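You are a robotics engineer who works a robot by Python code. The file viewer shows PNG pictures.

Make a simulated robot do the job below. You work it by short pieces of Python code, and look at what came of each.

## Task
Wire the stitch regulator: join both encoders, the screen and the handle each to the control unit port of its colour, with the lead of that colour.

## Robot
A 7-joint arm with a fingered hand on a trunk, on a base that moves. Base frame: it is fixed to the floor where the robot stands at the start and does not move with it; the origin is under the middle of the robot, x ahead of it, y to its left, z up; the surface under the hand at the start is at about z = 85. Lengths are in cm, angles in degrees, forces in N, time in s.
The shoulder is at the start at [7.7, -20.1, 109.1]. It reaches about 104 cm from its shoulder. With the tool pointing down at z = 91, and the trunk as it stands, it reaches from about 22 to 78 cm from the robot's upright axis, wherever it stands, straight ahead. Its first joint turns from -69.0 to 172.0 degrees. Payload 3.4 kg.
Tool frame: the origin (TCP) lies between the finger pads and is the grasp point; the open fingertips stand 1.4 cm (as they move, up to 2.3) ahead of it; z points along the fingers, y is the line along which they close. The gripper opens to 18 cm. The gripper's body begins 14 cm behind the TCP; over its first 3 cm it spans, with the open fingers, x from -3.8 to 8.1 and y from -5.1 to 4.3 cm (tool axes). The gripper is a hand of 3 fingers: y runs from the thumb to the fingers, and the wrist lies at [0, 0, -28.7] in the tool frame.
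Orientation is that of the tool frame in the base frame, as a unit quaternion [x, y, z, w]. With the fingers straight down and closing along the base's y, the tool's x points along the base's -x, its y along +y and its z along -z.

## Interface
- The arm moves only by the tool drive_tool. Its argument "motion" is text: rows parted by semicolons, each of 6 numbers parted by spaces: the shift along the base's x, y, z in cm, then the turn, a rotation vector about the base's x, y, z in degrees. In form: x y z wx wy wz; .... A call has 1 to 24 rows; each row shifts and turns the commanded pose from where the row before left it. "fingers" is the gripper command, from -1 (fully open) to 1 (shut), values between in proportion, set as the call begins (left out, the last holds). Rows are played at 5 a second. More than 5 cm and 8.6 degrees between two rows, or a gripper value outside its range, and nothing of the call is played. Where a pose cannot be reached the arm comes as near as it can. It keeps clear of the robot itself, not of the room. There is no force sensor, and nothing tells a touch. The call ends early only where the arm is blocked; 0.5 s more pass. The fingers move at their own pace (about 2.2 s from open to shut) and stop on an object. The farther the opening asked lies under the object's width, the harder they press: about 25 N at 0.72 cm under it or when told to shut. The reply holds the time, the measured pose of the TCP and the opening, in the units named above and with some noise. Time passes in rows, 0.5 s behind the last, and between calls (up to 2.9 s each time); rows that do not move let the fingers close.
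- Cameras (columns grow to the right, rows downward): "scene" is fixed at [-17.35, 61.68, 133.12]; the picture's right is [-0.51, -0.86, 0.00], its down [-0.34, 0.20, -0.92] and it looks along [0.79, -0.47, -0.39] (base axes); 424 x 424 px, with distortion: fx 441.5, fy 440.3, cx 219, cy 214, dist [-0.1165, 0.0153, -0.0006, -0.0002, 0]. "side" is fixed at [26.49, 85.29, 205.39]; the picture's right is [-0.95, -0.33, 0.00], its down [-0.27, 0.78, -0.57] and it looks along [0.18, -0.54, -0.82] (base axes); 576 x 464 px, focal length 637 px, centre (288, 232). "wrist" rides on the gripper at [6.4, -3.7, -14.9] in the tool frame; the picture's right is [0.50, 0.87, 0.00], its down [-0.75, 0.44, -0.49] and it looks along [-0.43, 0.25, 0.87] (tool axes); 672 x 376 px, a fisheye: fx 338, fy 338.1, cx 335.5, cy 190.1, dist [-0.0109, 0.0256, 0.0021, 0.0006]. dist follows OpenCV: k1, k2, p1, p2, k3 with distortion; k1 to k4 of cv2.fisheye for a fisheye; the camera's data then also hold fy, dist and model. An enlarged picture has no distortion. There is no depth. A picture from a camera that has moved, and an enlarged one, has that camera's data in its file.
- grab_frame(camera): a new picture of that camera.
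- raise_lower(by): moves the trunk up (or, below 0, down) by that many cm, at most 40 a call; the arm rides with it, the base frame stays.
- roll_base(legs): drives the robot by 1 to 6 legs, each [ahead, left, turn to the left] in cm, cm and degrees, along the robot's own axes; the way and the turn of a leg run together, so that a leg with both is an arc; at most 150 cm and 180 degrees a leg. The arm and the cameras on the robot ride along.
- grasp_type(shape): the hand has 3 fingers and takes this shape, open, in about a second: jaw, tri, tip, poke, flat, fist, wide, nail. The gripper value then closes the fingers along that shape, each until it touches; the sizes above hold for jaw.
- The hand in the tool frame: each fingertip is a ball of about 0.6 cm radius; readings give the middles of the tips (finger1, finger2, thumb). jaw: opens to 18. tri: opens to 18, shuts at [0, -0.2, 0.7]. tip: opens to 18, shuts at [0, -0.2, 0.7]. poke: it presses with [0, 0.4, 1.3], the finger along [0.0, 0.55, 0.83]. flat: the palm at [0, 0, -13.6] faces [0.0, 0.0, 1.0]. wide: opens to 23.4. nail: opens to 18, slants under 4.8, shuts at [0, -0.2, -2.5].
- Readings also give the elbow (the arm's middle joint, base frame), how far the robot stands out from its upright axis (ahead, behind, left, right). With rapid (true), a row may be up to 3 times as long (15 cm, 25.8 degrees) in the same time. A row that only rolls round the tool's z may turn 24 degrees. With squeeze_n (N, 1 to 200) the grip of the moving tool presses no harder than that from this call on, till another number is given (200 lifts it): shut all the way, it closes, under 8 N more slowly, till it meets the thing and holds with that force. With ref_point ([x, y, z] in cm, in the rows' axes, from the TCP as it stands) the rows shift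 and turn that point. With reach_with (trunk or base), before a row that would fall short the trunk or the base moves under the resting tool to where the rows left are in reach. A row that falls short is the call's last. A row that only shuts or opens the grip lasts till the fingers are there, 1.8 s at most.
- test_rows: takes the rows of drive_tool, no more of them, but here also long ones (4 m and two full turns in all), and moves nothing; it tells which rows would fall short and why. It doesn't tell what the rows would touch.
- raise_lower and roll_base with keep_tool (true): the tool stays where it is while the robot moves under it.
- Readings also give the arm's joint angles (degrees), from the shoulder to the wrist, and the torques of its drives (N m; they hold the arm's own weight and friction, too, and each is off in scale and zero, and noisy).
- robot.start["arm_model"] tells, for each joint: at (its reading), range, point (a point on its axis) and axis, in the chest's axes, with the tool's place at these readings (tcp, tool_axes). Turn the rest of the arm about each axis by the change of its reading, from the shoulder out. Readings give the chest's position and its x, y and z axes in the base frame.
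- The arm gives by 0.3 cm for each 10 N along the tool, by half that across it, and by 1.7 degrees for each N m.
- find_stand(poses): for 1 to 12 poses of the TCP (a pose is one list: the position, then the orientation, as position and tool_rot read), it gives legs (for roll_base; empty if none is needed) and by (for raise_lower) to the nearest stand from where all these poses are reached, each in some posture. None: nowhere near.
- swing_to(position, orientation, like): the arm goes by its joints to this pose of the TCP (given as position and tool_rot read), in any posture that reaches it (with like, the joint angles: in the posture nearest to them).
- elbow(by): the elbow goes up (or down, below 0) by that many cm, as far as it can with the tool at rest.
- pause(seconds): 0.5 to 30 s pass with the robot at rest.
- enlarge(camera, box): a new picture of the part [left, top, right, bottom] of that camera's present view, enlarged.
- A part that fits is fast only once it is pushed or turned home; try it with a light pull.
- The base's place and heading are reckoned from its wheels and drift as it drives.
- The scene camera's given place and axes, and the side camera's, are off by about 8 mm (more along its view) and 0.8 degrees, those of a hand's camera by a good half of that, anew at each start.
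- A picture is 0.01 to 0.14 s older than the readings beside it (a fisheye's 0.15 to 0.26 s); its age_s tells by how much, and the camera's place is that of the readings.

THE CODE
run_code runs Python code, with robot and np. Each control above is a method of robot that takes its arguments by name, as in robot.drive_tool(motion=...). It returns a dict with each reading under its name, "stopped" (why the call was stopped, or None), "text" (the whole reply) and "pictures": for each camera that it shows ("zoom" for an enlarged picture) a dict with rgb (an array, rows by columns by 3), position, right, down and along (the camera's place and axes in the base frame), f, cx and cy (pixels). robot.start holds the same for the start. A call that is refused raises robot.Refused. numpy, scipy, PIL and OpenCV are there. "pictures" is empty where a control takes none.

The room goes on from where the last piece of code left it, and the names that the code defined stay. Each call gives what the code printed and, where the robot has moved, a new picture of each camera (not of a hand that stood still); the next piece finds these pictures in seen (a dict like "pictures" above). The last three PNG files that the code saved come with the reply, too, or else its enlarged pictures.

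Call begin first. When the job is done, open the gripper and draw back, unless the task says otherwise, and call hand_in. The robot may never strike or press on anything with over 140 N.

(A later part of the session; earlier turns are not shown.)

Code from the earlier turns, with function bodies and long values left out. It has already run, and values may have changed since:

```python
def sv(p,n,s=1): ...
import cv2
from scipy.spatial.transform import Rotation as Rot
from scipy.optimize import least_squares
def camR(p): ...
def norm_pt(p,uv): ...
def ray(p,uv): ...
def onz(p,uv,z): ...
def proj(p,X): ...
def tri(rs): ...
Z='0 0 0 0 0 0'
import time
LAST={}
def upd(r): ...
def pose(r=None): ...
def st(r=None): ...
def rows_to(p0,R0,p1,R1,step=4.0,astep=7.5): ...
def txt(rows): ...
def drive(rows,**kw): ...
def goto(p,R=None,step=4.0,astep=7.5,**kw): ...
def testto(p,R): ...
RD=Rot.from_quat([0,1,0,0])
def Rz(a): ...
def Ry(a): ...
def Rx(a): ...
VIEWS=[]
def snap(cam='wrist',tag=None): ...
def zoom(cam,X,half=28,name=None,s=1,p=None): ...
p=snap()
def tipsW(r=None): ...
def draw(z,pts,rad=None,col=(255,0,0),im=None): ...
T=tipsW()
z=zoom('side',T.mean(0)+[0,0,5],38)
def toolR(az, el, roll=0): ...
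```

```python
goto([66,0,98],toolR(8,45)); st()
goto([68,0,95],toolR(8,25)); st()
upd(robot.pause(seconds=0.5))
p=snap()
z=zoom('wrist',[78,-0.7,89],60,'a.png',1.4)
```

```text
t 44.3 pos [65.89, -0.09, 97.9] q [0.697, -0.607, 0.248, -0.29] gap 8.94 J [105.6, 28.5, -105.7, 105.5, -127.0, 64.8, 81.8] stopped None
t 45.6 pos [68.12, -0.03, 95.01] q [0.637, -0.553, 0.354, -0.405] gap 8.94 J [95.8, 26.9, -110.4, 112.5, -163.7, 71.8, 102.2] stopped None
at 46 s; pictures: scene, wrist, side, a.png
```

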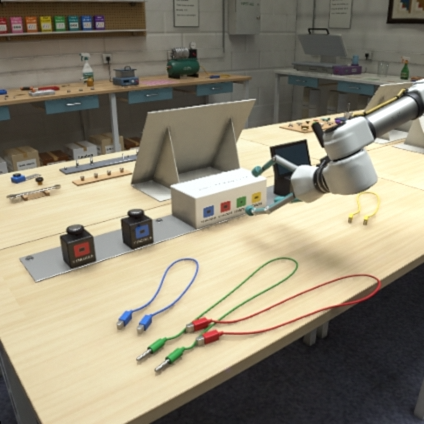

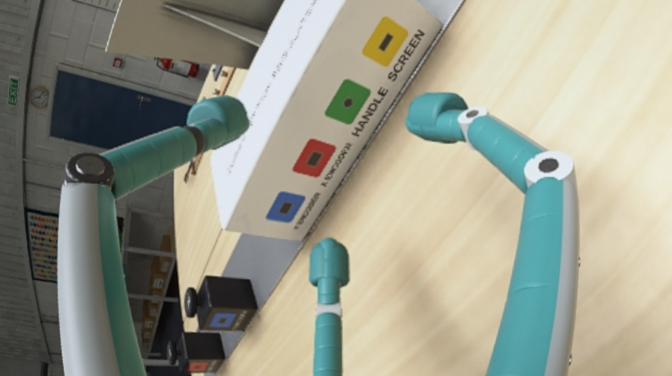

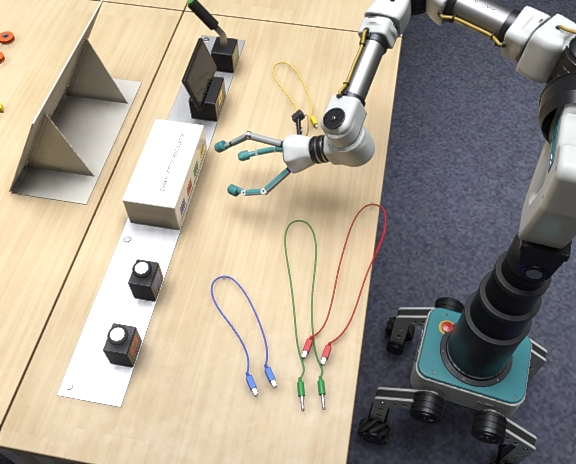

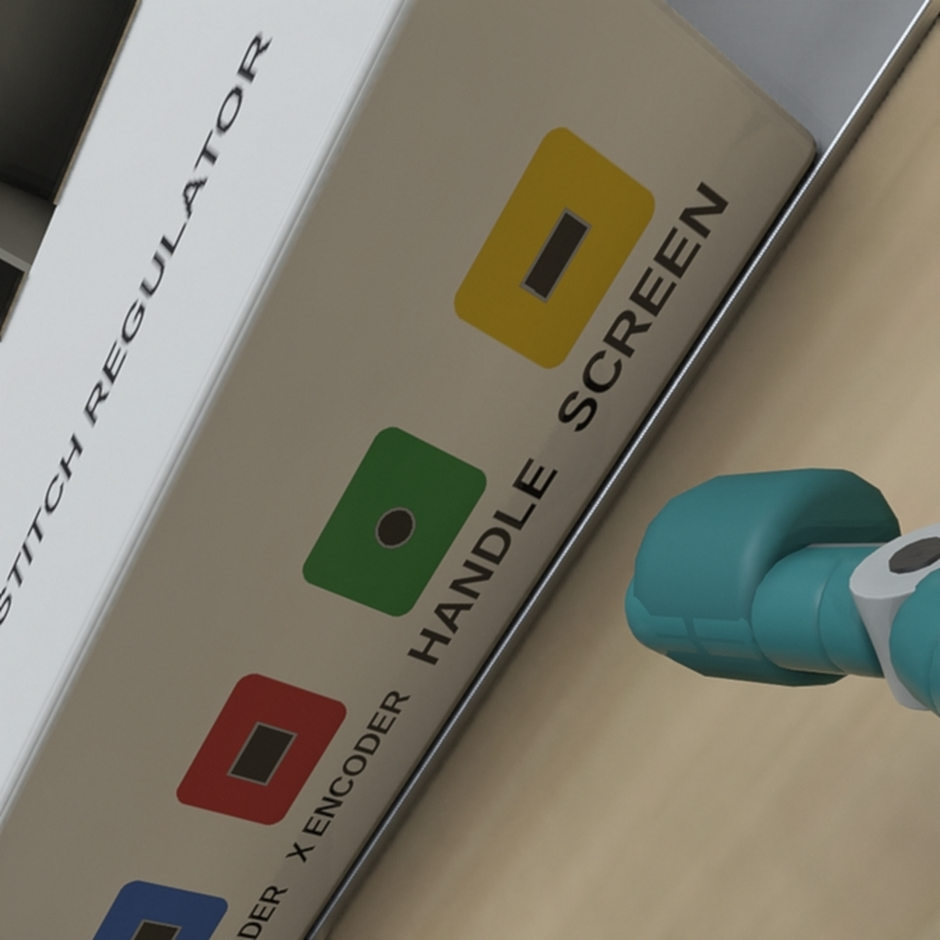

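```python
def cmask(rgb,col):
    h=cv2.cvtColor(cv2.GaussianBlur(rgb,(3,3),0),cv2.COLOR_RGB2HSV).astype(int)
    H,S,V=h[...,0],h[...,1],h[...,2]
    if col=='y': m=(H>=18)&(H<=34)&(S>150)&(V>50)
    if col=='g': m=(H>=42)&(H<=74)&(S>80)&(V>30)
    if col=='r': m=((H<=8)|(H>=170))&(S>130)&(V>40)
    if col=='b': m=(H>=100)&(H<=122)&(S>90)&(V>40)
    return m.astype(np.uint8)
def sq_model(c,az,size):
    t=np.array([-np.sin(np.radians(az)),np.cos(np.radians(az)),0]);u=np.array([0,0,1.])
    return np.array([c+size/2*(a*t+b*u) for a,b in [(1,1),(-1,1),(-1,-1),(1,-1)]])
def find_sq(z,col,c,az=8.5,size=3.1,dbg=None):
    m=cmask(z['rgb'],col); m=cv2.morphologyEx(m,cv2.MORPH_OPEN,np.ones((3,3),np.uint8))
    cs,_=cv2.findContours(m,cv2.RETR_EXTERNAL,cv2.CHAIN_APPROX_NONE)
    pm=proj(z,sq_model(np.array(c,float),az,size)); A=abs(cv2.contourArea(pm.astype(np.float32)))
    cs=[k for k in cs if 0.55*A<cv2.contourArea(k)<1.7*A]
    if not cs: return None
    k=min(cs,key=lambda k:np.linalg.norm(k.reshape(-1,2).mean(0)-pm.mean(0))).reshape(-1,2).astype(float)
    H,W=m.shape
    if k.min()<2 or k[:,0].max()>W-3 or k[:,1].max()>H-3: return None
    M=cv2.moments(k.astype(np.float32)); cen=np.array([M['m10'],M['m01']])/M['m00']
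    q=(pm-pm.mean(0))*np.sqrt(M['m00']/A)+cen
    for it in range(3):
        L=[];res=[]
        for i in range(4):
            a,b=q[i],q[(i+1)%4]; e=b-a; l=np.linalg.norm(e); e/=l; n=np.array([-e[1],e[0]])
            s=(k-a)@e/l; d=(k-a)@n
            sel=(s>0.2)&(s<0.8)&(np.abs(d)<(0.15 if it==0 else 0.05)*np.sqrt(A)+1)
            if sel.sum()<8: return None
            pts=k[sel]; mu=pts.mean(0); nn=np.linalg.svd(pts-mu,full_matrices=False)[2][1]
            L.append(np.r_[nn,-nn@mu]); res.append(np.std((pts-mu)@nn))
        q=np.array([(lambda x:x[:2]/x[2])(np.cross(L[i-1],L[i])) for i in range(4)])
    if max(res)>1.3: return None
    if dbg is not None: cv2.polylines(dbg,[np.round(q).astype(np.int32)],True,(255,255,255),1)
    return q
PORT={'cb':np.array([76.5,10.5,89.]),'cr':np.array([77.3,4.9,89.]),'cg':np.array([78.1,-0.7,89.]),'cy':np.array([79,-6.3,89.]),
      'dy':np.array([81.3,-23,89.]),'dg':np.array([84.5,-43,89.]),'db':np.array([73.8,30,89.3]),'dr':np.array([71.4,44.7,89.3])}
def avgpose(n=6):
    ps=[];qs=[]
    for i in range(n):
        r=upd(robot.pause(seconds=0.5)); ps.append(r['position']); qs.append(r['tool_rot'])
    p=np.mean(ps,0); R=Rot.from_quat(qs).mean()
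    LAST['position']=list(p); LAST['tool_rot']=list(R.as_quat())
    return p,R,np.std(ps,0),np.std([(Rot.from_quat(q)*R.inv()).as_rotvec(degrees=True) for q in qs],0)
t0=time.time()
print(avgpose(10),time.time()-t0)
cams=[robot.grab_frame(camera='wrist')['pictures']['wrist'] for i in range(4)]
for c in cams:
    p_,R_=pose(); print(c['position'],np.round(c['along']*100,3),R_.inv().apply(c['position']-p_),np.round(R_.inv().apply(c['along'])*100,2))
print(robot.grab_frame(camera='wrist').keys())
dbg=z['rgb'].copy()
for k in ['cy','cg','cr']: print(find_sq(z,k[1],PORT[k],dbg=dbg))
sv(dbg,'a.png')
```

```text
(array([68.11, -0.03, 95.  ]), Rotation.from_matrix(array([[ 0.14, -0.42,  0.9 ],
                            [-0.99, -0.06,  0.12],
                            [ 0.  , -0.91, -0.42]])), array([0.  , 0.  , 0.01]), array([0., 0., 0.])) 3.6825311183929443
[ 57.33  -8.06 104.62] [ 62.02  51.49 -59.18] [  6.53  -3.74 -14.72] [-42.86  24.66  86.92]
[ 57.33  -8.06 104.62] [ 62.02  51.49 -59.18] [  6.53  -3.74 -14.72] [-42.86  24.66  86.92]
[ 57.33  -8.06 104.62] [ 62.02  51.49 -59.18] [  6.53  -3.74 -14.72] [-42.86  24.66  86.92]
[ 57.33  -8.06 104.62] [ 62.02  51.49 -59.18] [  6.53  -3.74 -14.72] [-42.86  24.66  86.92]
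dict_keys(['stopped', 'text', 'taken', 'pictures'])
[[320.24 221.05]
 [396.16  85.95]
 [471.79 143.35]
 [396.3  266.38]]
[[212.3  412.43]
 [274.7  301.28]
 [351.05 340.55]
 [288.57 442.48]]
[[123.01 571.22]
 [174.83 479.32]
 [249.94 504.81]
 [197.66 590.28]]
at 51 s; pictures: scene, wrist, side, a.png
```

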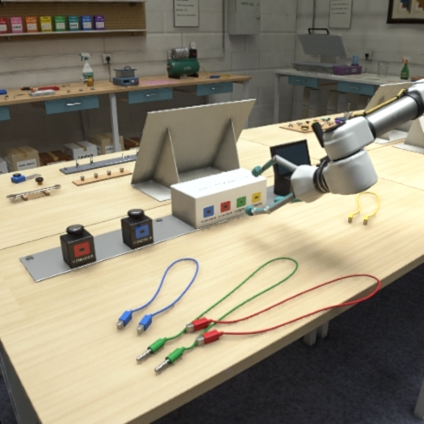

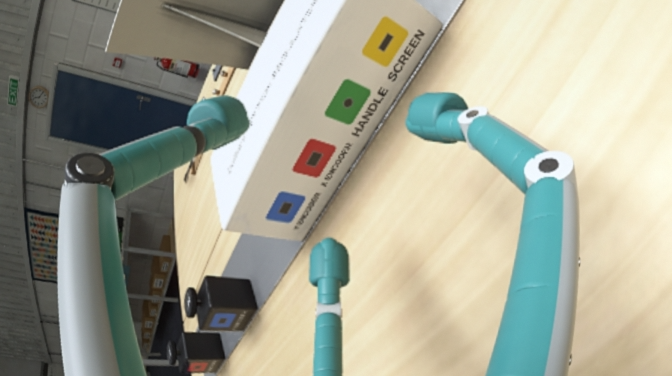

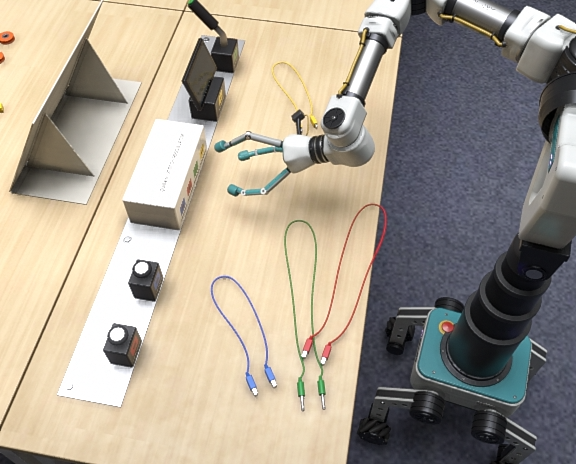

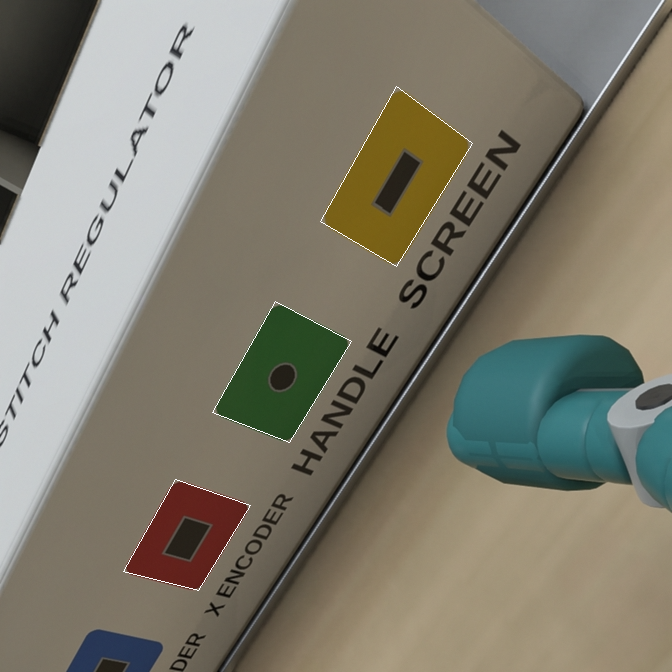

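```python
OBS=[]
def observe(keys,tag='',half=45,show=None):
    upd(robot.pause(seconds=0.6))
    p=robot.grab_frame(camera='wrist')['pictures']['wrist']
    o={'cam':{k:v for k,v in p.items() if k!='rgb'},'rgb':p['rgb'],'tcp':np.array(LAST['position']),'q':np.array(LAST['tool_rot']),'J':np.array(LAST['joint angles']),'sq':{},'tag':tag,'base':list(LAST['robot x, y, heading']),'chest':(LAST['chest position'],LAST['chest axes'])}
    for k in keys:
        c=(PORT[k]-p['position'])@camR(p)
        if c[2]<3: continue
        u=proj(p,PORT[k])[0]
        if not(25<u[0]<647 and 22<u[1]<354): continue
        h=float(np.clip(338*3.2/np.linalg.norm(c),30,90))
        z=zoom('wrist',PORT[k],h,p=p)
        q=find_sq(z,k[1],PORT[k])
        if q is not None: o['sq'][k]=norm_pt(z,q); o.setdefault('zoom',{})[k]=z
    OBS.append(o); print(len(OBS)-1,list(o['sq']),end=' '); st()
    return o
ALL=list(PORT)
observe(ALL)
for p_,a in [([68,3,97],(8,40,-30)),([66,-3,96],(25,35,-60)),([68,2,98],(0,45,-90)),([66,4,100],(8,55,-120)),([68,0,100],(-10,60,-60))]:
    t=testto(p_,toolR(*a))
    if not t.startswith('every'): print(a,t); continue
    goto(p_,toolR(*a)); observe(ALL)
```

```text
0 ['cb', 'cr', 'cg', 'cy', 'db'] t 51.8 pos [68.11, -0.03, 95.0] q [0.636, -0.553, 0.355, -0.404] gap 8.94 J [95.8, 26.9, -110.4, 112.5, -163.6, 71.8, 102.2] stopped None
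1 ['cb', 'cr', 'cg', 'cy'] t 54.5 pos [67.99, 2.92, 97.01] q [0.814, -0.399, 0.349, -0.238] gap 8.94 J [111.6, 17.5, -119.4, 101.7, -132.4, 57.4, 68.0] stopped None
2 ['cb', 'cr', 'cg', 'dy', 'dr'] t 57.4 pos [66.1, -3.06, 95.94] q [0.887, -0.038, 0.408, -0.213] gap 8.94 J [112.4, 34.4, -125.5, 113.1, -150.0, 40.0, 32.5] stopped None
3 ['cb', 'cr', 'cg'] t 60.0 pos [68.05, 2.21, 98.01] q [0.923, 0.002, 0.384, -0.002] gap 8.94 J [118.2, 11.2, -125.8, 96.4, -118.1, 55.4, 10.0] stopped None
4 ['cb', 'cr', 'cg', 'cy', 'dy'] t 62.4 pos [65.94, 4.04, 99.96] q [0.901, 0.311, 0.296, 0.058] gap 8.94 J [121.3, 13.9, -124.8, 92.5, -98.2, 49.9, -43.8] stopped None
5 ['cr', 'cg', 'cy'] t 65.7 pos [67.94, -0.05, 100.12] q [0.908, -0.33, 0.254, -0.044] gap 8.94 J [117.4, 13.3, -122.2, 83.2, -92.6, 61.4, 20.7] stopped None
at 66 s; pictures: scene, wrist, side, 146_zoom.png, 147_zoom.png, 148_zoom.png
```

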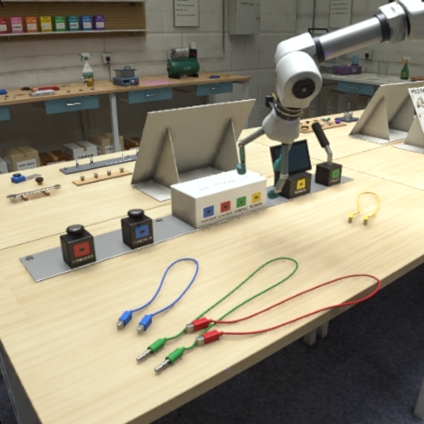

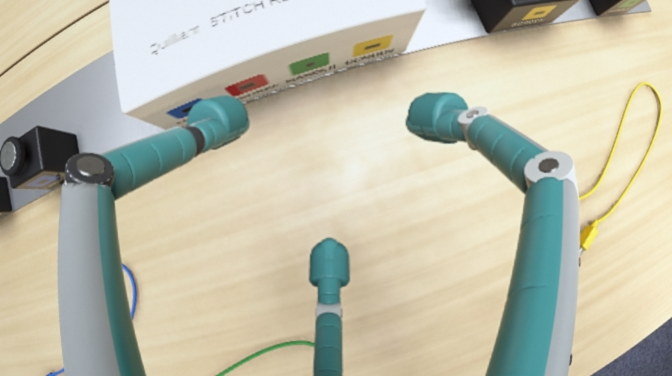

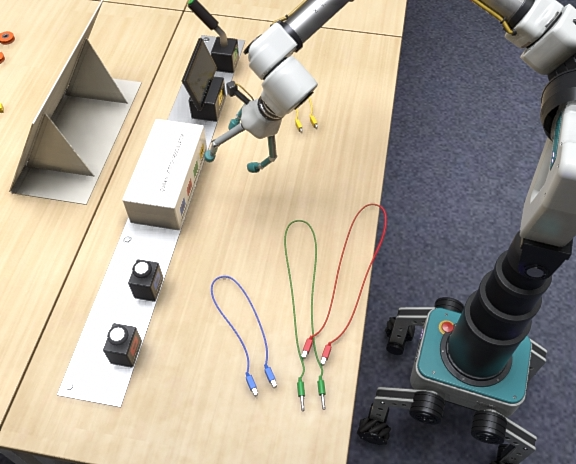

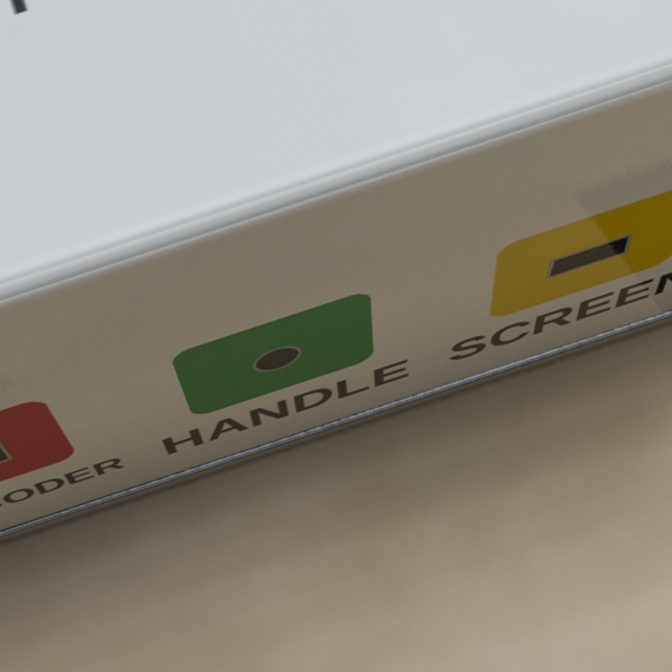

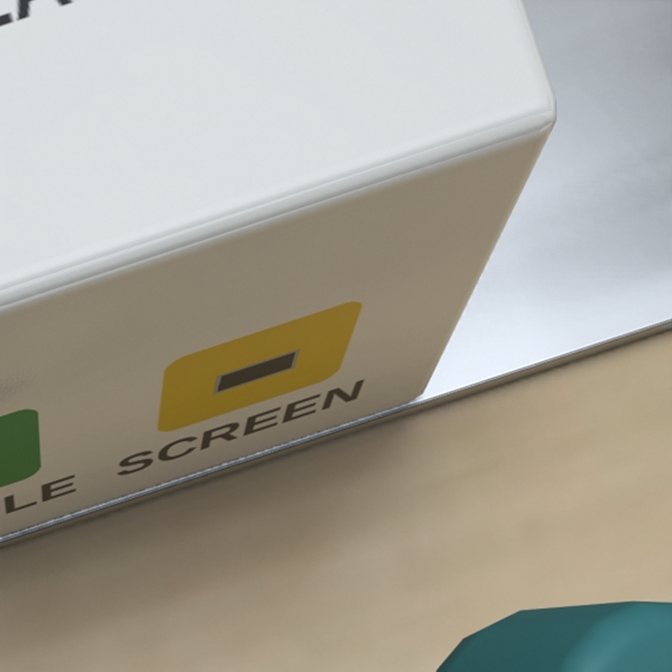

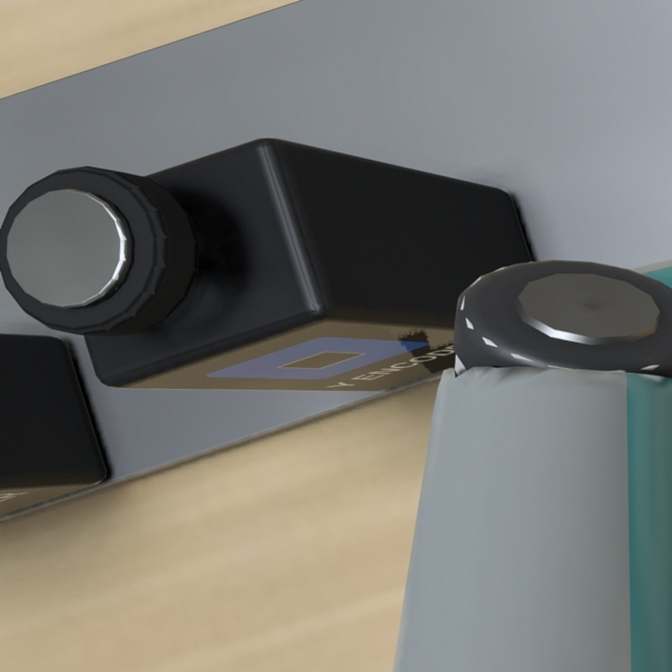

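```python
for p_,a in [([64,-10,99],(0,35,-60)),([70,-22,96],(0,30,-45)),([72,-36,96],(-5,30,-45)),([70,-30,98],(-20,35,-10)),([62,-14,100],(-15,35,0)),([60,10,100],(15,35,-40))]:
    t=testto(p_,toolR(*a))
    if not t.startswith('every'): print(a,t); continue
    goto(p_,toolR(*a)); observe(ALL)
sv(np.zeros((8,8,3),np.uint8),'a.png')
for o in OBS:
    R_=Rot.from_quat(o['q']); c=o['cam']
    print(R_.inv().apply(c['position']-o['tcp']),(R_.inv()*Rot.from_matrix(camR(c))).as_rotvec(degrees=True))
```

```text
6 ['cb', 'cy', 'dy', 'dg'] t 67.8 pos [64.08, -10.1, 98.88] q [0.857, -0.23, 0.446, -0.121] gap 8.94 J [119.7, 29.3, -128.5, 119.9, -142.3, 64.4, 52.2] stopped None
7 ['dy', 'dg'] t 70.3 pos [70.01, -22.01, 96.12] q [0.8, -0.332, 0.463, -0.191] gap 8.94 J [107.7, 49.8, -122.7, 114.2, -157.6, 55.0, 52.9] stopped None
8 ['cg', 'dg'] t 72.3 pos [72.04, -36.14, 95.99] q [0.786, -0.366, 0.468, -0.172] gap 8.94 J [108.1, 64.3, -121.1, 106.2, -152.9, 42.3, 38.8] stopped None
9 ['cy', 'dy'] t 74.9 pos [69.96, -29.9, 97.98] q [-0.571, 0.679, -0.401, 0.229] gap 8.94 J [99.4, 53.4, -105.8, 109.0, -145.9, 71.9, 80.2] stopped None
10 ['cb', 'cr', 'cg', 'cy', 'dy'] t 76.9 pos [62.0, -14.1, 100.06] q [-0.538, 0.706, -0.366, 0.279] gap 8.94 J [97.2, 38.8, -99.8, 121.1, -144.3, 91.6, 100.4] stopped None
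11 ['cb', 'cr', 'cg', 'cy'] t 80.0 pos [60.09, 10.1, 99.93] q [0.846, -0.266, 0.389, -0.249] gap 8.94 J [103.8, 16.4, -107.5, 113.8, -143.1, 71.8, 58.8] stopped None
[  6.54  -3.74 -14.72] [-26.84 -15.53  58.67]
[  6.23  -3.87 -14.77] [-26.67 -15.5   58.57]
[  6.49  -3.87 -14.73] [-26.62 -15.48  58.58]
[  6.42  -3.85 -14.95] [-26.71 -15.39  58.6 ]
[  6.56  -3.68 -14.8 ] [-26.77 -15.47  58.59]
[  6.3   -3.71 -14.7 ] [-26.55 -15.46  58.5 ]
[  6.36  -3.75 -14.82] [-26.57 -15.52  58.53]
[  6.33  -3.61 -14.89] [-26.82 -15.37  58.69]
[  6.22  -3.87 -14.97] [-26.77 -15.37  58.58]
[  6.28  -3.71 -14.92] [-26.47 -15.34  58.75]
[  6.27  -3.73 -14.6 ] [-26.78 -15.5   58.66]
[  6.44  -3.75 -14.67] [-26.58 -15.52  58.55]
at 80 s; pictures: scene, wrist, side, a.png
```

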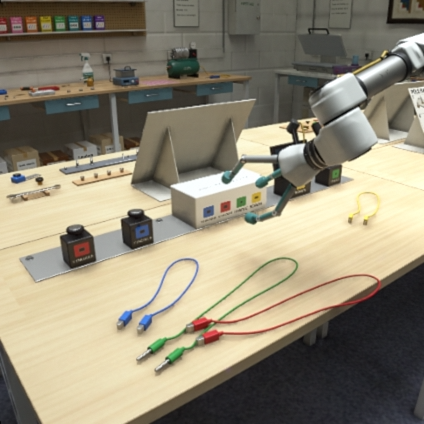

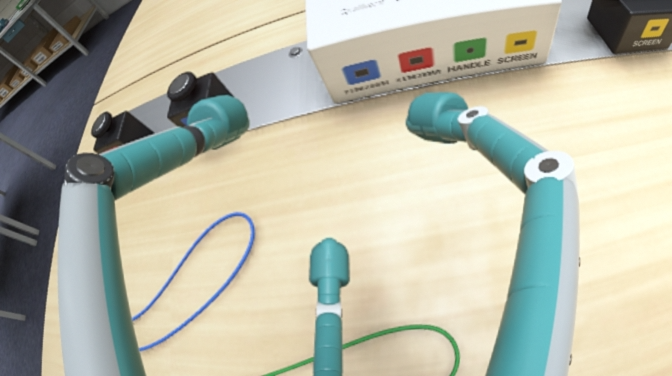

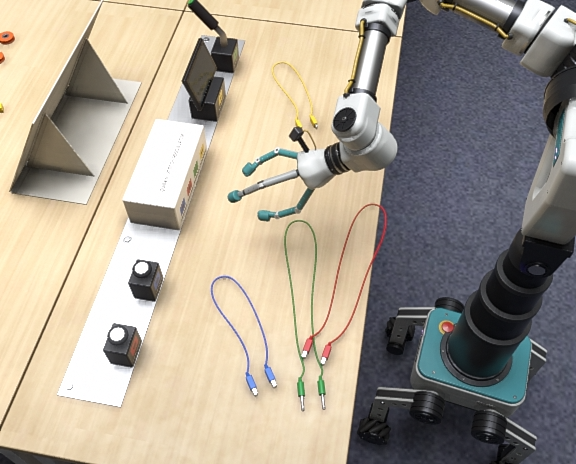

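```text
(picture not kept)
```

```python
tN=np.mean([Rot.from_quat(o['q']).inv().apply(o['cam']['position']-o['tcp']) for o in OBS],0)
RN=Rot.concatenate([Rot.from_quat(o['q']).inv()*Rot.from_matrix(camR(o['cam'])) for o in OBS]).mean()
print(tN,RN.as_rotvec(degrees=True))
keys=sorted({k for o in OBS for k in o['sq']})
def ba(wt=1,wc=1,verbose=True):
    n=len(OBS)
    def unpack(x):
        he=x[:6]; az=x[6]; size=x[7]; Pp={k:x[8+3*i:11+3*i] for i,k in enumerate(keys)}
        V=x[8+3*len(keys):].reshape(n,6); return he,az,size,Pp,V
    def res(x,split=False):
        he,az,size,Pp,V=unpack(x); a=[];b=[];c=[]
        tc=tN+he[:3]; Rc=RN*Rot.from_rotvec(he[3:],degrees=True)
        for o,v in zip(OBS,V):
            p=o['tcp']+v[:3]; R=Rot.from_rotvec(v[3:],degrees=True)*Rot.from_quat(o['q'])
            b.append(v.copy())
            c.append(np.r_[p+R.apply(tN)-o['cam']['position'],(R*RN*Rot.from_matrix(camR(o['cam'])).inv()).as_rotvec(degrees=True)])
            pc=p+R.apply(tc); Rw=R*Rc
            for k,q in o['sq'].items():
                X=Rw.inv().apply(sq_model(Pp[k],az,size)-pc); a.append((X[:,:2]/X[:,2:]-q).ravel())
        a=np.concatenate(a);b=np.array(b);c=np.array(c)
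        if split: return a,b,c
        return np.r_[a/0.0007,(b/[.08,.08,.08,.1,.1,.1]*wt).ravel(),(c/[.08,.08,.08,.1,.1,.1]*wc).ravel(),he/1.0]
    x0=np.r_[np.zeros(6),8.5,3.1,np.concatenate([PORT[k] for k in keys]),np.zeros(6*n)]
    s=least_squares(res,x0,loss='soft_l1',f_scale=2,max_nfev=40)
    he,az,size,Pp,V=unpack(s.x); a,b,c=res(s.x,True)
    print('he',he,'az',az,'size',size,'img',np.std(a),np.median(abs(a)),'tcp res',b.std(0),'cam res',c.std(0))
    print(Pp); C=np.linalg.inv(s.jac.T@s.jac); print('sd',np.sqrt(np.diag(C))[:11])
    return he,az,size,Pp,V
out=ba(1,0.1); out=ba(0.1,1); out=ba(1,1)
```

```text
[  6.37  -3.76 -14.79] [-26.68 -15.45  58.61]
he [ 0.98 -0.25  0.96 -2.88  0.46 -0.53] az 9.369618853122194 size 3.1834188552136 img 0.004062538700897063 0.002650066657220812 tcp res [0.14 0.12 0.16 0.69 0.6  0.76] cam res [0.18 0.36 0.18 0.72 0.59 0.77]
{'cb': array([76.06, 10.98, 88.85]), 'cg': array([77.8 ,  0.06, 88.93]), 'cr': array([76.94,  5.52, 88.89]), 'cy': array([78.67, -5.4 , 88.93]), 'db': array([74.57, 34.38, 87.23]), 'dg': array([ 84.43, -40.71,  88.94]), 'dr': array([72.74, 52.71, 84.66]), 'dy': array([ 81.7 , -23.83,  88.97])}
sd [0.09 0.09 0.18 0.15 0.12 0.17 0.23 0.01 0.15 0.09 0.16]
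he [ 0.71 -0.13  0.99 -2.7   0.44 -0.81] az 9.719881349829729 size 3.1926545806742666 img 0.004100542352126258 0.00284046999777135 tcp res [0.12 0.18 0.21 0.55 0.65 0.56] cam res [0.12 0.13 0.18 0.57 0.63 0.56]
{'cb': array([75.8 , 11.21, 88.45]), 'cg': array([77.64,  0.26, 88.52]), 'cr': array([76.73,  5.73, 88.49]), 'cy': array([78.55, -5.23, 88.52]), 'db': array([73.89, 34.58, 86.87]), 'dg': array([ 84.45, -40.6 ,  88.64]), 'dr': array([72.22, 53.04, 84.21]), 'dy': array([ 81.63, -23.68,  88.65])}
sd [0.1  0.11 0.2  0.14 0.13 0.2  0.26 0.01 0.16 0.13 0.19]
he [ 0.77 -0.22  0.65 -1.74  0.25 -0.1 ] az 8.760777332320664 size 3.1689620297522345 img 0.004414140414349448 0.0032960732366112966 tcp res [0.1  0.07 0.13 0.19 0.12 0.19] cam res [0.09 0.1  0.13 0.21 0.12 0.18]
{'cb': array([76.36, 11.14, 89.27]), 'cg': array([78.05,  0.15, 89.3 ]), 'cr': array([77.22,  5.65, 89.29]), 'cy': array([78.87, -5.35, 89.34]), 'db': array([74.6 , 34.22, 87.89]), 'dg': array([ 84.15, -40.6 ,  89.41]), 'dr': array([73.18, 52.38, 85.59]), 'dy': array([ 81.62, -23.8 ,  89.45])}
sd [0.06 0.07 0.12 0.1  0.1  0.1  0.18 0.01 0.1  0.06 0.11]
at 80 s; pictures: none, as the robot has not moved
```

```python
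def sq_model(c,az,size):
    w,h=(size,size) if np.isscalar(size) else size
    t=np.array([-np.sin(np.radians(az)),np.cos(np.radians(az)),0]);u=np.array([0,0,1.])
    return np.array([c+(a*t*w+b*u*h)/2 for a,b in [(1,1),(-1,1),(-1,-1),(1,-1)]])
keys=['cb','cr','cg','cy','dy','dg']
def ba(wt=1,wc=1,verbose=True):
    n=len(OBS)
    def unpack(x):
        he=x[:6]; az=x[6]; Pp={k:x[7+5*i:12+5*i] for i,k in enumerate(keys)}
        V=x[7+5*len(keys):].reshape(n,6); return he,az,Pp,V
    def res(x,split=False):
        he,az,Pp,V=unpack(x); a=[];b=[];c=[]
        tc=tN+he[:3]; Rc=RN*Rot.from_rotvec(he[3:],degrees=True)
        for o,v in zip(OBS,V):
            p=o['tcp']+v[:3]; R=Rot.from_rotvec(v[3:],degrees=True)*Rot.from_quat(o['q'])
            b.append(v.copy())
            c.append(np.r_[p+R.apply(tN)-o['cam']['position'],(R*RN*Rot.from_matrix(camR(o['cam'])).inv()).as_rotvec(degrees=True)])
            pc=p+R.apply(tc); Rw=R*Rc
            for k,q in o['sq'].items():
                if k not in keys: continue
                X=Rw.inv().apply(sq_model(Pp[k][:3],az,Pp[k][3:])-pc); a.append((X[:,:2]/X[:,2:]-q).ravel())
        a=np.concatenate(a);b=np.array(b);c=np.array(c)
        if split: return a,b,c
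        return np.r_[a/0.0007,(b/[.08,.08,.08,.1,.1,.1]*wt).ravel(),(c/[.08,.08,.08,.1,.1,.1]*wc).ravel(),he/1.0]
    x0=np.r_[np.zeros(6),8.5,np.concatenate([np.r_[PORT[k],3.1,3.1] for k in keys]),np.zeros(6*n)]
    s=least_squares(res,x0,loss='soft_l1',f_scale=2,max_nfev=40)
    he,az,Pp,V=unpack(s.x); a,b,c=res(s.x,True)
    print('he',he,'az',az,'img',np.std(a),np.median(abs(a)),'tcp res',b.std(0),'cam res',c.std(0))
    print(Pp); C=np.linalg.inv(s.jac.T@s.jac); print('sd',np.sqrt(np.diag(C))[:11])
    return he,az,Pp,V
out=ba(1,0.1); out=ba(0.1,1); out=ba(1,1)
```

```text
he [ 0.34  0.42  0.17  0.   -0.27  0.14] az 8.19953148119724 img 0.00036506702235916254 0.0001451099285695867 tcp res [0.04 0.04 0.05 0.04 0.02 0.06] cam res [0.09 0.08 0.06 0.06 0.08 0.08]
{'cb': array([76.51, 11.05, 89.52,  3.34,  2.73]), 'cr': array([77.31,  5.51, 89.52,  3.38,  2.76]), 'cg': array([78.11, -0.02, 89.53,  3.38,  2.76]), 'cy': array([78.9 , -5.55, 89.53,  3.37,  2.75]), 'dy': array([ 81.58, -23.94,  89.52,   3.44,   2.83]), 'dg': array([ 84.11, -40.81,  89.45,   3.43,   2.83])}
sd [0.06 0.06 0.13 0.07 0.07 0.09 0.12 0.12 0.06 0.11 0.01]
he [ 0.27  0.36  0.16  0.04 -0.26  0.23] az 8.103346972789215 img 0.0003700592665776417 0.00015179514309360265 tcp res [0.08 0.05 0.07 0.07 0.05 0.1 ] cam res [0.05 0.05 0.04 0.03 0.04 0.04]
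{'cb': array([76.52, 11.11, 89.58,  3.34,  2.72]), 'cr': array([77.31,  5.58, 89.58,  3.37,  2.75]), 'cg': array([78.1 ,  0.06, 89.58,  3.37,  2.76]), 'cy': array([78.89, -5.46, 89.58,  3.36,  2.75]), 'dy': array([ 81.53, -23.82,  89.56,   3.43,   2.83]), 'dg': array([ 84.04, -40.67,  89.46,   3.43,   2.83])}
sd [0.06 0.06 0.14 0.07 0.07 0.1  0.13 0.13 0.06 0.12 0.01]
he [ 0.3   0.39  0.18  0.02 -0.25  0.18] az 8.159688964597299 img 0.0003711612895247627 0.00014221779088052777 tcp res [0.06 0.04 0.06 0.05 0.03 0.07] cam res [0.06 0.06 0.05 0.03 0.05 0.05]
{'cb': array([76.53, 11.08, 89.53,  3.34,  2.73]), 'cr': array([77.33,  5.55, 89.53,  3.38,  2.76]), 'cg': array([78.12,  0.02, 89.53,  3.37,  2.76]), 'cy': array([78.91, -5.51, 89.54,  3.36,  2.75]), 'dy': array([ 81.58, -23.89,  89.52,   3.43,   2.83]), 'dg': array([ 84.09, -40.75,  89.45,   3.43,   2.83])}
sd [0.04 0.05 0.1  0.06 0.06 0.07 0.11 0.09 0.04 0.09 0.01]
at 80 s; pictures: none, as the robot has not moved
```

```python
he,AZ,Pp,V=out
TC=tN+he[:3]; RC=RN*Rot.from_rotvec(he[3:],degrees=True)
for k in keys: PORT[k]=Pp[k][:3].copy()
SZ=(3.4,2.8)
def toolpose_from(p,tcp=None,q=None):
    # fuse the TCP reading with the camera's reading
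    tcp=np.array(LAST['position']) if tcp is None else tcp; q=LAST['tool_rot'] if q is None else q
    R2=Rot.from_matrix(camR(p))*RN.inv(); R=Rot.concatenate([Rot.from_quat(q),R2]).mean(weights=[.4,.6])
    return (tcp+np.array(p['position'])-R.apply(tN))/2,R
def setcam(p,t,R):
    c=dict(p); M=(R*RC).as_matrix(); c['position']=t+R.apply(TC); c['right'],c['down'],c['along']=M.T; c['tool']=(t,R); return c
def fixw(p,tcp=None,q=None): return setcam(p,*toolpose_from(p,tcp,q))
cs=[]
for o,v in zip(OBS,V):
    c=setcam(o['cam'],o['tcp']+v[:3],Rot.from_rotvec(v[3:],degrees=True)*Rot.from_quat(o['q'])); c['rgb']=o['rgb']; cs.append(c)
def ortho(c,x0,x1,y0,y1,z,res=0.05):
    # picture with +x up and +y to the left
    xs=np.arange(x1,x0,-res); ys=np.arange(y1,y0,-res); X,Y=np.meshgrid(xs,ys,indexing='ij')
    u=proj(c,np.c_[X.ravel(),Y.ravel(),np.full(X.size,z)]).reshape(X.shape+(2,)).astype(np.float32)
    return cv2.remap(c['rgb'],u[...,0],u[...,1],cv2.INTER_CUBIC)
def hp(im):
    g=cv2.cvtColor(im,cv2.COLOR_RGB2GRAY).astype(np.float32); h=cv2.cvtColor(im,cv2.COLOR_RGB2HSV)
    m=((h[...,0]>12)&(h[...,0]<32)&(h[...,2]>150)&(h[...,1]<130)&(h[...,1]>20)).astype(np.uint8); m=cv2.erode(m,np.ones((15,15),np.uint8))
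    return cv2.GaussianBlur(g,(0,0),1)-cv2.GaussianBlur(g,(0,0),4),m>0
for z_ in np.arange(84.4,86.1,0.15):
    I=[hp(ortho(c,55,75,-15,15,z_,0.1)) for c in cs]; s=0;n=0
    for i in range(len(I)):
        for j in range(i):
            m=I[i][1]&I[j][1]
            if m.sum()>2000: s+=np.corrcoef(I[i][0][m],I[j][0][m])[0,1]; n+=1
    print(round(z_,2),round(s/n,3),end=' | ')
AM=robot.start['arm_model']
def fk(J,chest=None,allpts=False):
    cp,ca=chest or (LAST['chest position'],LAST['chest axes'])
    R=np.eye(3);t=np.zeros(3);pts=[]
    for j,a,pt,ax in zip(J,AM['at'],AM['point'],AM['axis']):
        pts.append(R@pt+t)
        Ri=Rot.from_rotvec(np.array(ax)/np.linalg.norm(ax)*np.radians(j-a)).as_matrix(); t=R@(pt-Ri@pt)+t; R=R@Ri
    C=np.array(ca).T
    p=C@(R@AM['tcp']+t)+cp; M=C@R@np.array(AM['tool_axes']).T
    if allpts: return p,Rot.from_matrix(M),np.array(pts)@C.T+cp
    return p,Rot.from_matrix(M)
print()
for o in OBS[::3]:
    p_,R_=fk(o['J'],o['chest']); print(p_-o['tcp'],(R_*Rot.from_quat(o['q']).inv()).as_rotvec(degrees=True))
```

```text
84.4 0.525 | 84.55 0.605 | 84.7 0.676 | 84.85 0.752 | 85.0 0.805 | 85.15 0.82 | 85.3 0.793 | 85.45 0.734 | 85.6 0.663 | 85.75 0.599 | 85.9 0.538 | 86.05 0.483 | 
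[-0.23  0.12  0.08] [ 0.01 -0.16  0.07]
[-0.43  0.2   0.26] [-0.15 -0.23  0.04]
[-0.46  0.22  0.29] [-0.08 -0.28  0.03]
[-0.35  0.21  0.25] [-0.15 -0.32 -0.13]
at 80 s; pictures: none, as the robot has not moved
```

```python
TZ=85.12
goto([56,-3,96],toolR(8,90,-30),fingers=0.8); st()
goto([56,-3,88.2]); 
cmd=88.2
for i in range(12):
    r=drive([[0,0,-0.18,0,0,0]]); cmd-=0.18
    T=tipsW()
    print(round(cmd,2),r['position'],r['joint torques'],r['finger_gap'],np.array(r['fingertips']).mean(0),np.round(np.hypot(*np.array(r['fingertips'])[:,:2].T).mean(),2),r['stopped'])
    if i==0: tq0=np.array(r['joint torques'])
    if np.abs(np.array(r['joint torques'])-tq0).max()>4: break
z=zoom('scene',T.mean(0)+[0,0,2],30,'a.png',2)
```

```text
t 82.2 pos [55.94, -2.93, 96.01] q [0.899, -0.439, 0.0, -0.001] gap 1.65 J [99.8, 25.5, -102.7, 83.0, -81.9, 81.8, 18.2] stopped None
88.02 [56.04, -3.15, 87.93] [27.32, 0.91, 9.53, 1.6, 0.25, 0.04, -0.32] 1.65 [0.02 0.03 0.71] 1.5 None
87.84 [55.95, -3.14, 87.9] [27.63, 0.35, 9.9, 1.58, 0.36, 0.18, -0.21] 1.65 [0.02 0.03 0.71] 1.5 None
87.66 [56.13, -3.09, 87.6] [26.9, 0.62, 9.49, 1.24, 0.25, 0.02, -0.28] 1.65 [0.02 0.03 0.71] 1.5 None
87.48 [56.0, -3.08, 87.52] [26.98, 1.0, 9.84, 1.13, 0.23, 0.02, -0.31] 1.65 [0.02 0.03 0.71] 1.5 None
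87.3 [55.98, -3.01, 87.3] [26.81, 1.22, 9.73, 1.44, 0.23, 0.03, -0.32] 1.65 [0.02 0.03 0.71] 1.5 None
87.12 [56.0, -3.1, 87.0] [27.05, 1.03, 9.63, 1.04, 0.25, 0.0, -0.29] 1.65 [0.02 0.03 0.71] 1.5 None
86.94 [56.04, -3.02, 86.88] [26.81, 1.32, 9.64, 1.38, 0.21, 0.02, -0.32] 1.65 [0.02 0.03 0.71] 1.5 None
86.76 [56.05, -3.16, 86.81] [26.74, 1.07, 9.6, 1.39, 0.18, -0.01, -0.3] 1.65 [0.02 0.03 0.71] 1.5 None
86.58 [56.1, -3.03, 86.48] [27.18, 1.12, 9.46, 1.46, 0.22, -0.01, -0.23] 1.65 [0.02 0.03 0.71] 1.5 None
86.4 [56.02, -3.02, 86.61] [25.81, 1.04, 8.71, 1.05, 0.09, 0.12, -0.34] 1.68 [0.02 0.03 0.71] 1.5 None
86.22 [56.01, -3.02, 86.58] [24.95, 1.29, 8.11, 0.87, -0.12, 0.04, -0.3] 1.83 [-0.    0.06  0.74] 1.5 None
86.04 [56.01, -3.02, 86.57] [23.25, 0.54, 7.02, 0.85, -0.43, -0.05, -0.31] 1.89 [-0.    0.06  0.74] 1.5 None
at 90 s; pictures: scene, wrist, side, a.png
```

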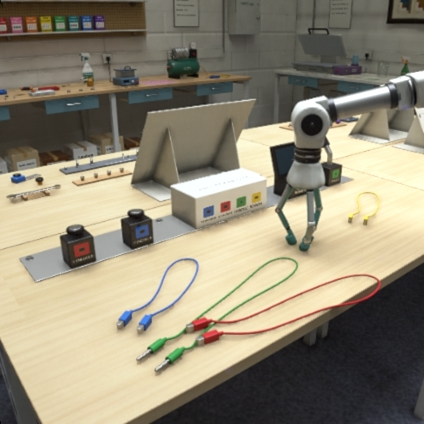

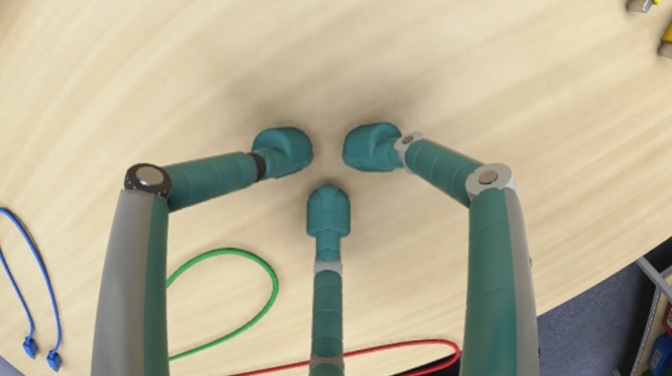

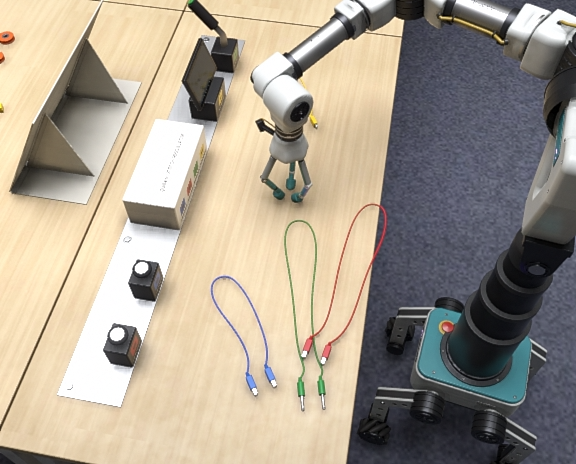

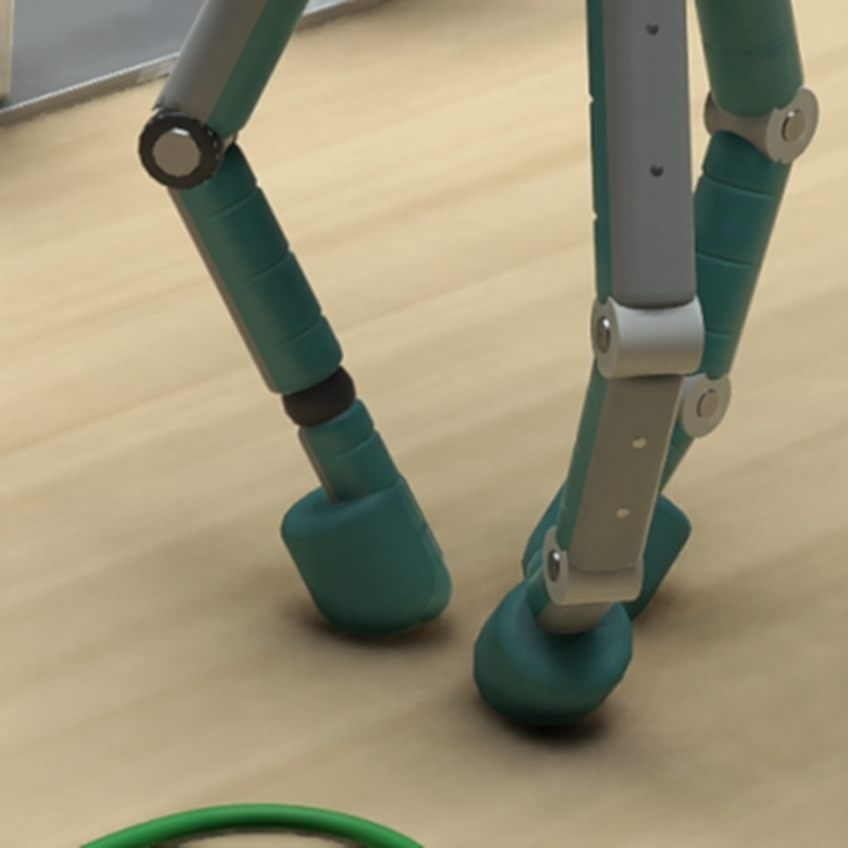

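```python
def pinch(r=None):
    T=tipsW(r); return (T[0]+T[1])/2
def touch_down(step=0.15,n=14,thr=1.6,verbose=False):
    tq=[]
    for i in range(n):
        r=drive([[0,0,-step,0,0,0]]); t=np.array(r['joint torques'])
        if verbose: print(r['position'],r['joint torques'],r['finger_gap'],np.round(pinch()[2]-TZ,2))
        if len(tq)>=1 and np.linalg.norm((t-np.mean(tq,0))[:4])>thr: return True
        tq.append(t)
    return False
drive([[0,0,3,0,0,0]])
for el in [60,40,25]:
    goto([58,-3,TZ+3.6],toolR(15,el,0)); 
    goto(pose()[0]+[0,0,TZ+1.9-pinch()[2]])
    print(el,touch_down(verbose=True)); st()
    if el==25: z=zoom('scene',pinch()+[-8,0,3],60,'a.png',2); z=zoom('scene',pinch()+[-1,0,1],30,'b.png',2)
    drive([[0,0,3,0,0,0]])
```

```text
[57.77, -2.93, 87.82] [23.53, 0.12, 9.76, 2.47, -0.19, -0.05, -0.25] 1.88 1.71
[57.79, -2.99, 87.81] [23.45, 1.1, 9.62, 1.91, -0.19, -0.11, -0.31] 1.88 1.7
[57.73, -3.05, 87.56] [23.65, 0.96, 9.59, 2.5, -0.21, -0.09, -0.22] 1.88 1.45
[57.67, -3.14, 87.53] [23.63, 1.03, 9.69, 2.17, -0.19, -0.09, -0.32] 1.88 1.42
[57.71, -2.89, 87.3] [23.79, 0.99, 9.78, 2.35, -0.17, 0.06, -0.24] 1.88 1.19
[57.91, -3.02, 87.19] [23.76, 0.16, 9.88, 2.02, -0.1, -0.03, -0.28] 1.88 1.08
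[58.01, -3.04, 87.0] [23.61, 1.06, 9.71, 1.91, -0.21, -0.11, -0.32] 1.88 0.89
[57.73, -2.96, 86.8] [23.7, 0.16, 9.69, 2.33, -0.2, -0.09, -0.26] 1.88 0.69
[57.76, -2.93, 86.77] [22.9, 0.32, 9.3, 1.84, -0.2, -0.06, -0.31] 1.87 0.68
[57.67, -3.05, 86.83] [22.43, 0.43, 8.45, 1.64, -0.13, 0.1, -0.28] 1.8 0.74
60 True
t 99.0 pos [57.67, -3.05, 86.83] q [0.768, -0.586, 0.155, -0.207] gap 1.8 J [92.6, 34.4, -105.9, 107.1, -123.0, 61.3, 68.9] stopped None
[57.86, -2.83, 87.92] [22.23, 0.67, 8.75, 3.18, -0.52, 0.03, -0.26] 1.72 1.71
[57.89, -2.78, 87.82] [21.72, 0.59, 8.85, 3.65, -0.65, 0.23, -0.24] 1.72 1.61
[57.92, -2.83, 87.69] [21.66, 0.54, 9.06, 3.32, -0.64, 0.07, -0.27] 1.72 1.48
[57.9, -2.66, 87.53] [21.69, 1.43, 8.88, 3.5, -0.66, 0.11, -0.24] 1.72 1.32
[57.96, -3.0, 87.3] [21.75, 0.59, 8.84, 3.76, -0.65, 0.19, -0.25] 1.72 1.09
[57.81, -2.87, 87.08] [21.56, 0.5, 9.19, 3.54, -0.64, 0.2, -0.25] 1.72 0.87
[58.02, -2.94, 87.13] [21.56, 1.54, 8.5, 3.59, -0.65, 0.06, -0.26] 1.72 0.92
[57.84, -3.08, 86.81] [21.4, 1.47, 8.78, 3.36, -0.69, 0.04, -0.24] 1.72 0.6
[57.98, -2.87, 86.71] [21.01, 1.23, 8.31, 4.04, -0.42, 0.18, -0.26] 1.83 0.62
[57.85, -2.9, 86.62] [20.27, 0.69, 8.01, 3.31, -0.18, 0.1, -0.31] 1.83 0.49
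40 True
t 107.6 pos [57.85, -2.9, 86.62] q [0.719, -0.551, 0.26, -0.335] gap 1.83 J [85.9, 37.1, -107.1, 121.0, -158.0, 66.8, 90.0] stopped None
[58.0, -2.98, 87.7] [22.94, 2.1, 4.41, 1.41, -0.73, 0.57, -0.28] 1.91 1.51
[58.02, -2.87, 87.81] [23.0, 1.92, 4.46, 1.74, -0.66, 0.59, -0.28] 1.91 1.62
[57.93, -2.9, 87.57] [22.56, 2.11, 4.43, 1.28, -0.77, 0.7, -0.28] 1.91 1.38
[57.92, -3.04, 87.38] [22.6, 2.13, 4.6, 1.38, -0.75, 0.7, -0.31] 1.91 1.19
[57.99, -2.99, 87.35] [23.05, 2.09, 4.31, 1.83, -0.73, 0.54, -0.32] 1.91 1.16
[58.0, -3.04, 87.2] [23.31, 1.28, 4.48, 1.23, -0.58, 0.57, -0.34] 1.91 1.01
[57.91, -2.85, 87.02] [22.48, 1.46, 4.8, 1.1, -0.54, 0.7, -0.32] 1.91 0.83
[58.02, -2.93, 86.83] [22.58, 2.06, 4.56, 1.41, -0.77, 0.7, -0.28] 1.91 0.64
[57.93, -2.9, 86.68] [22.01, 0.85, 4.72, 1.69, -0.57, 0.34, -0.28] 1.91 0.54
[57.91, -2.95, 86.63] [21.49, 1.23, 4.55, 1.42, -0.47, 0.19, -0.35] 1.73 0.52
[57.85, -2.81, 86.63] [20.59, 0.69, 4.3, 1.62, -0.42, -0.12, -0.32] 1.67 0.67
25 True
t 117.7 pos [57.85, -2.81, 86.63] q [0.7, -0.544, 0.287, -0.364] gap 1.67 J [112.8, 4.9, -146.1, 122.0, -163.7, 65.7, 142.1] stopped None
at 119 s; pictures: scene, wrist, side, a.png, b.png
```

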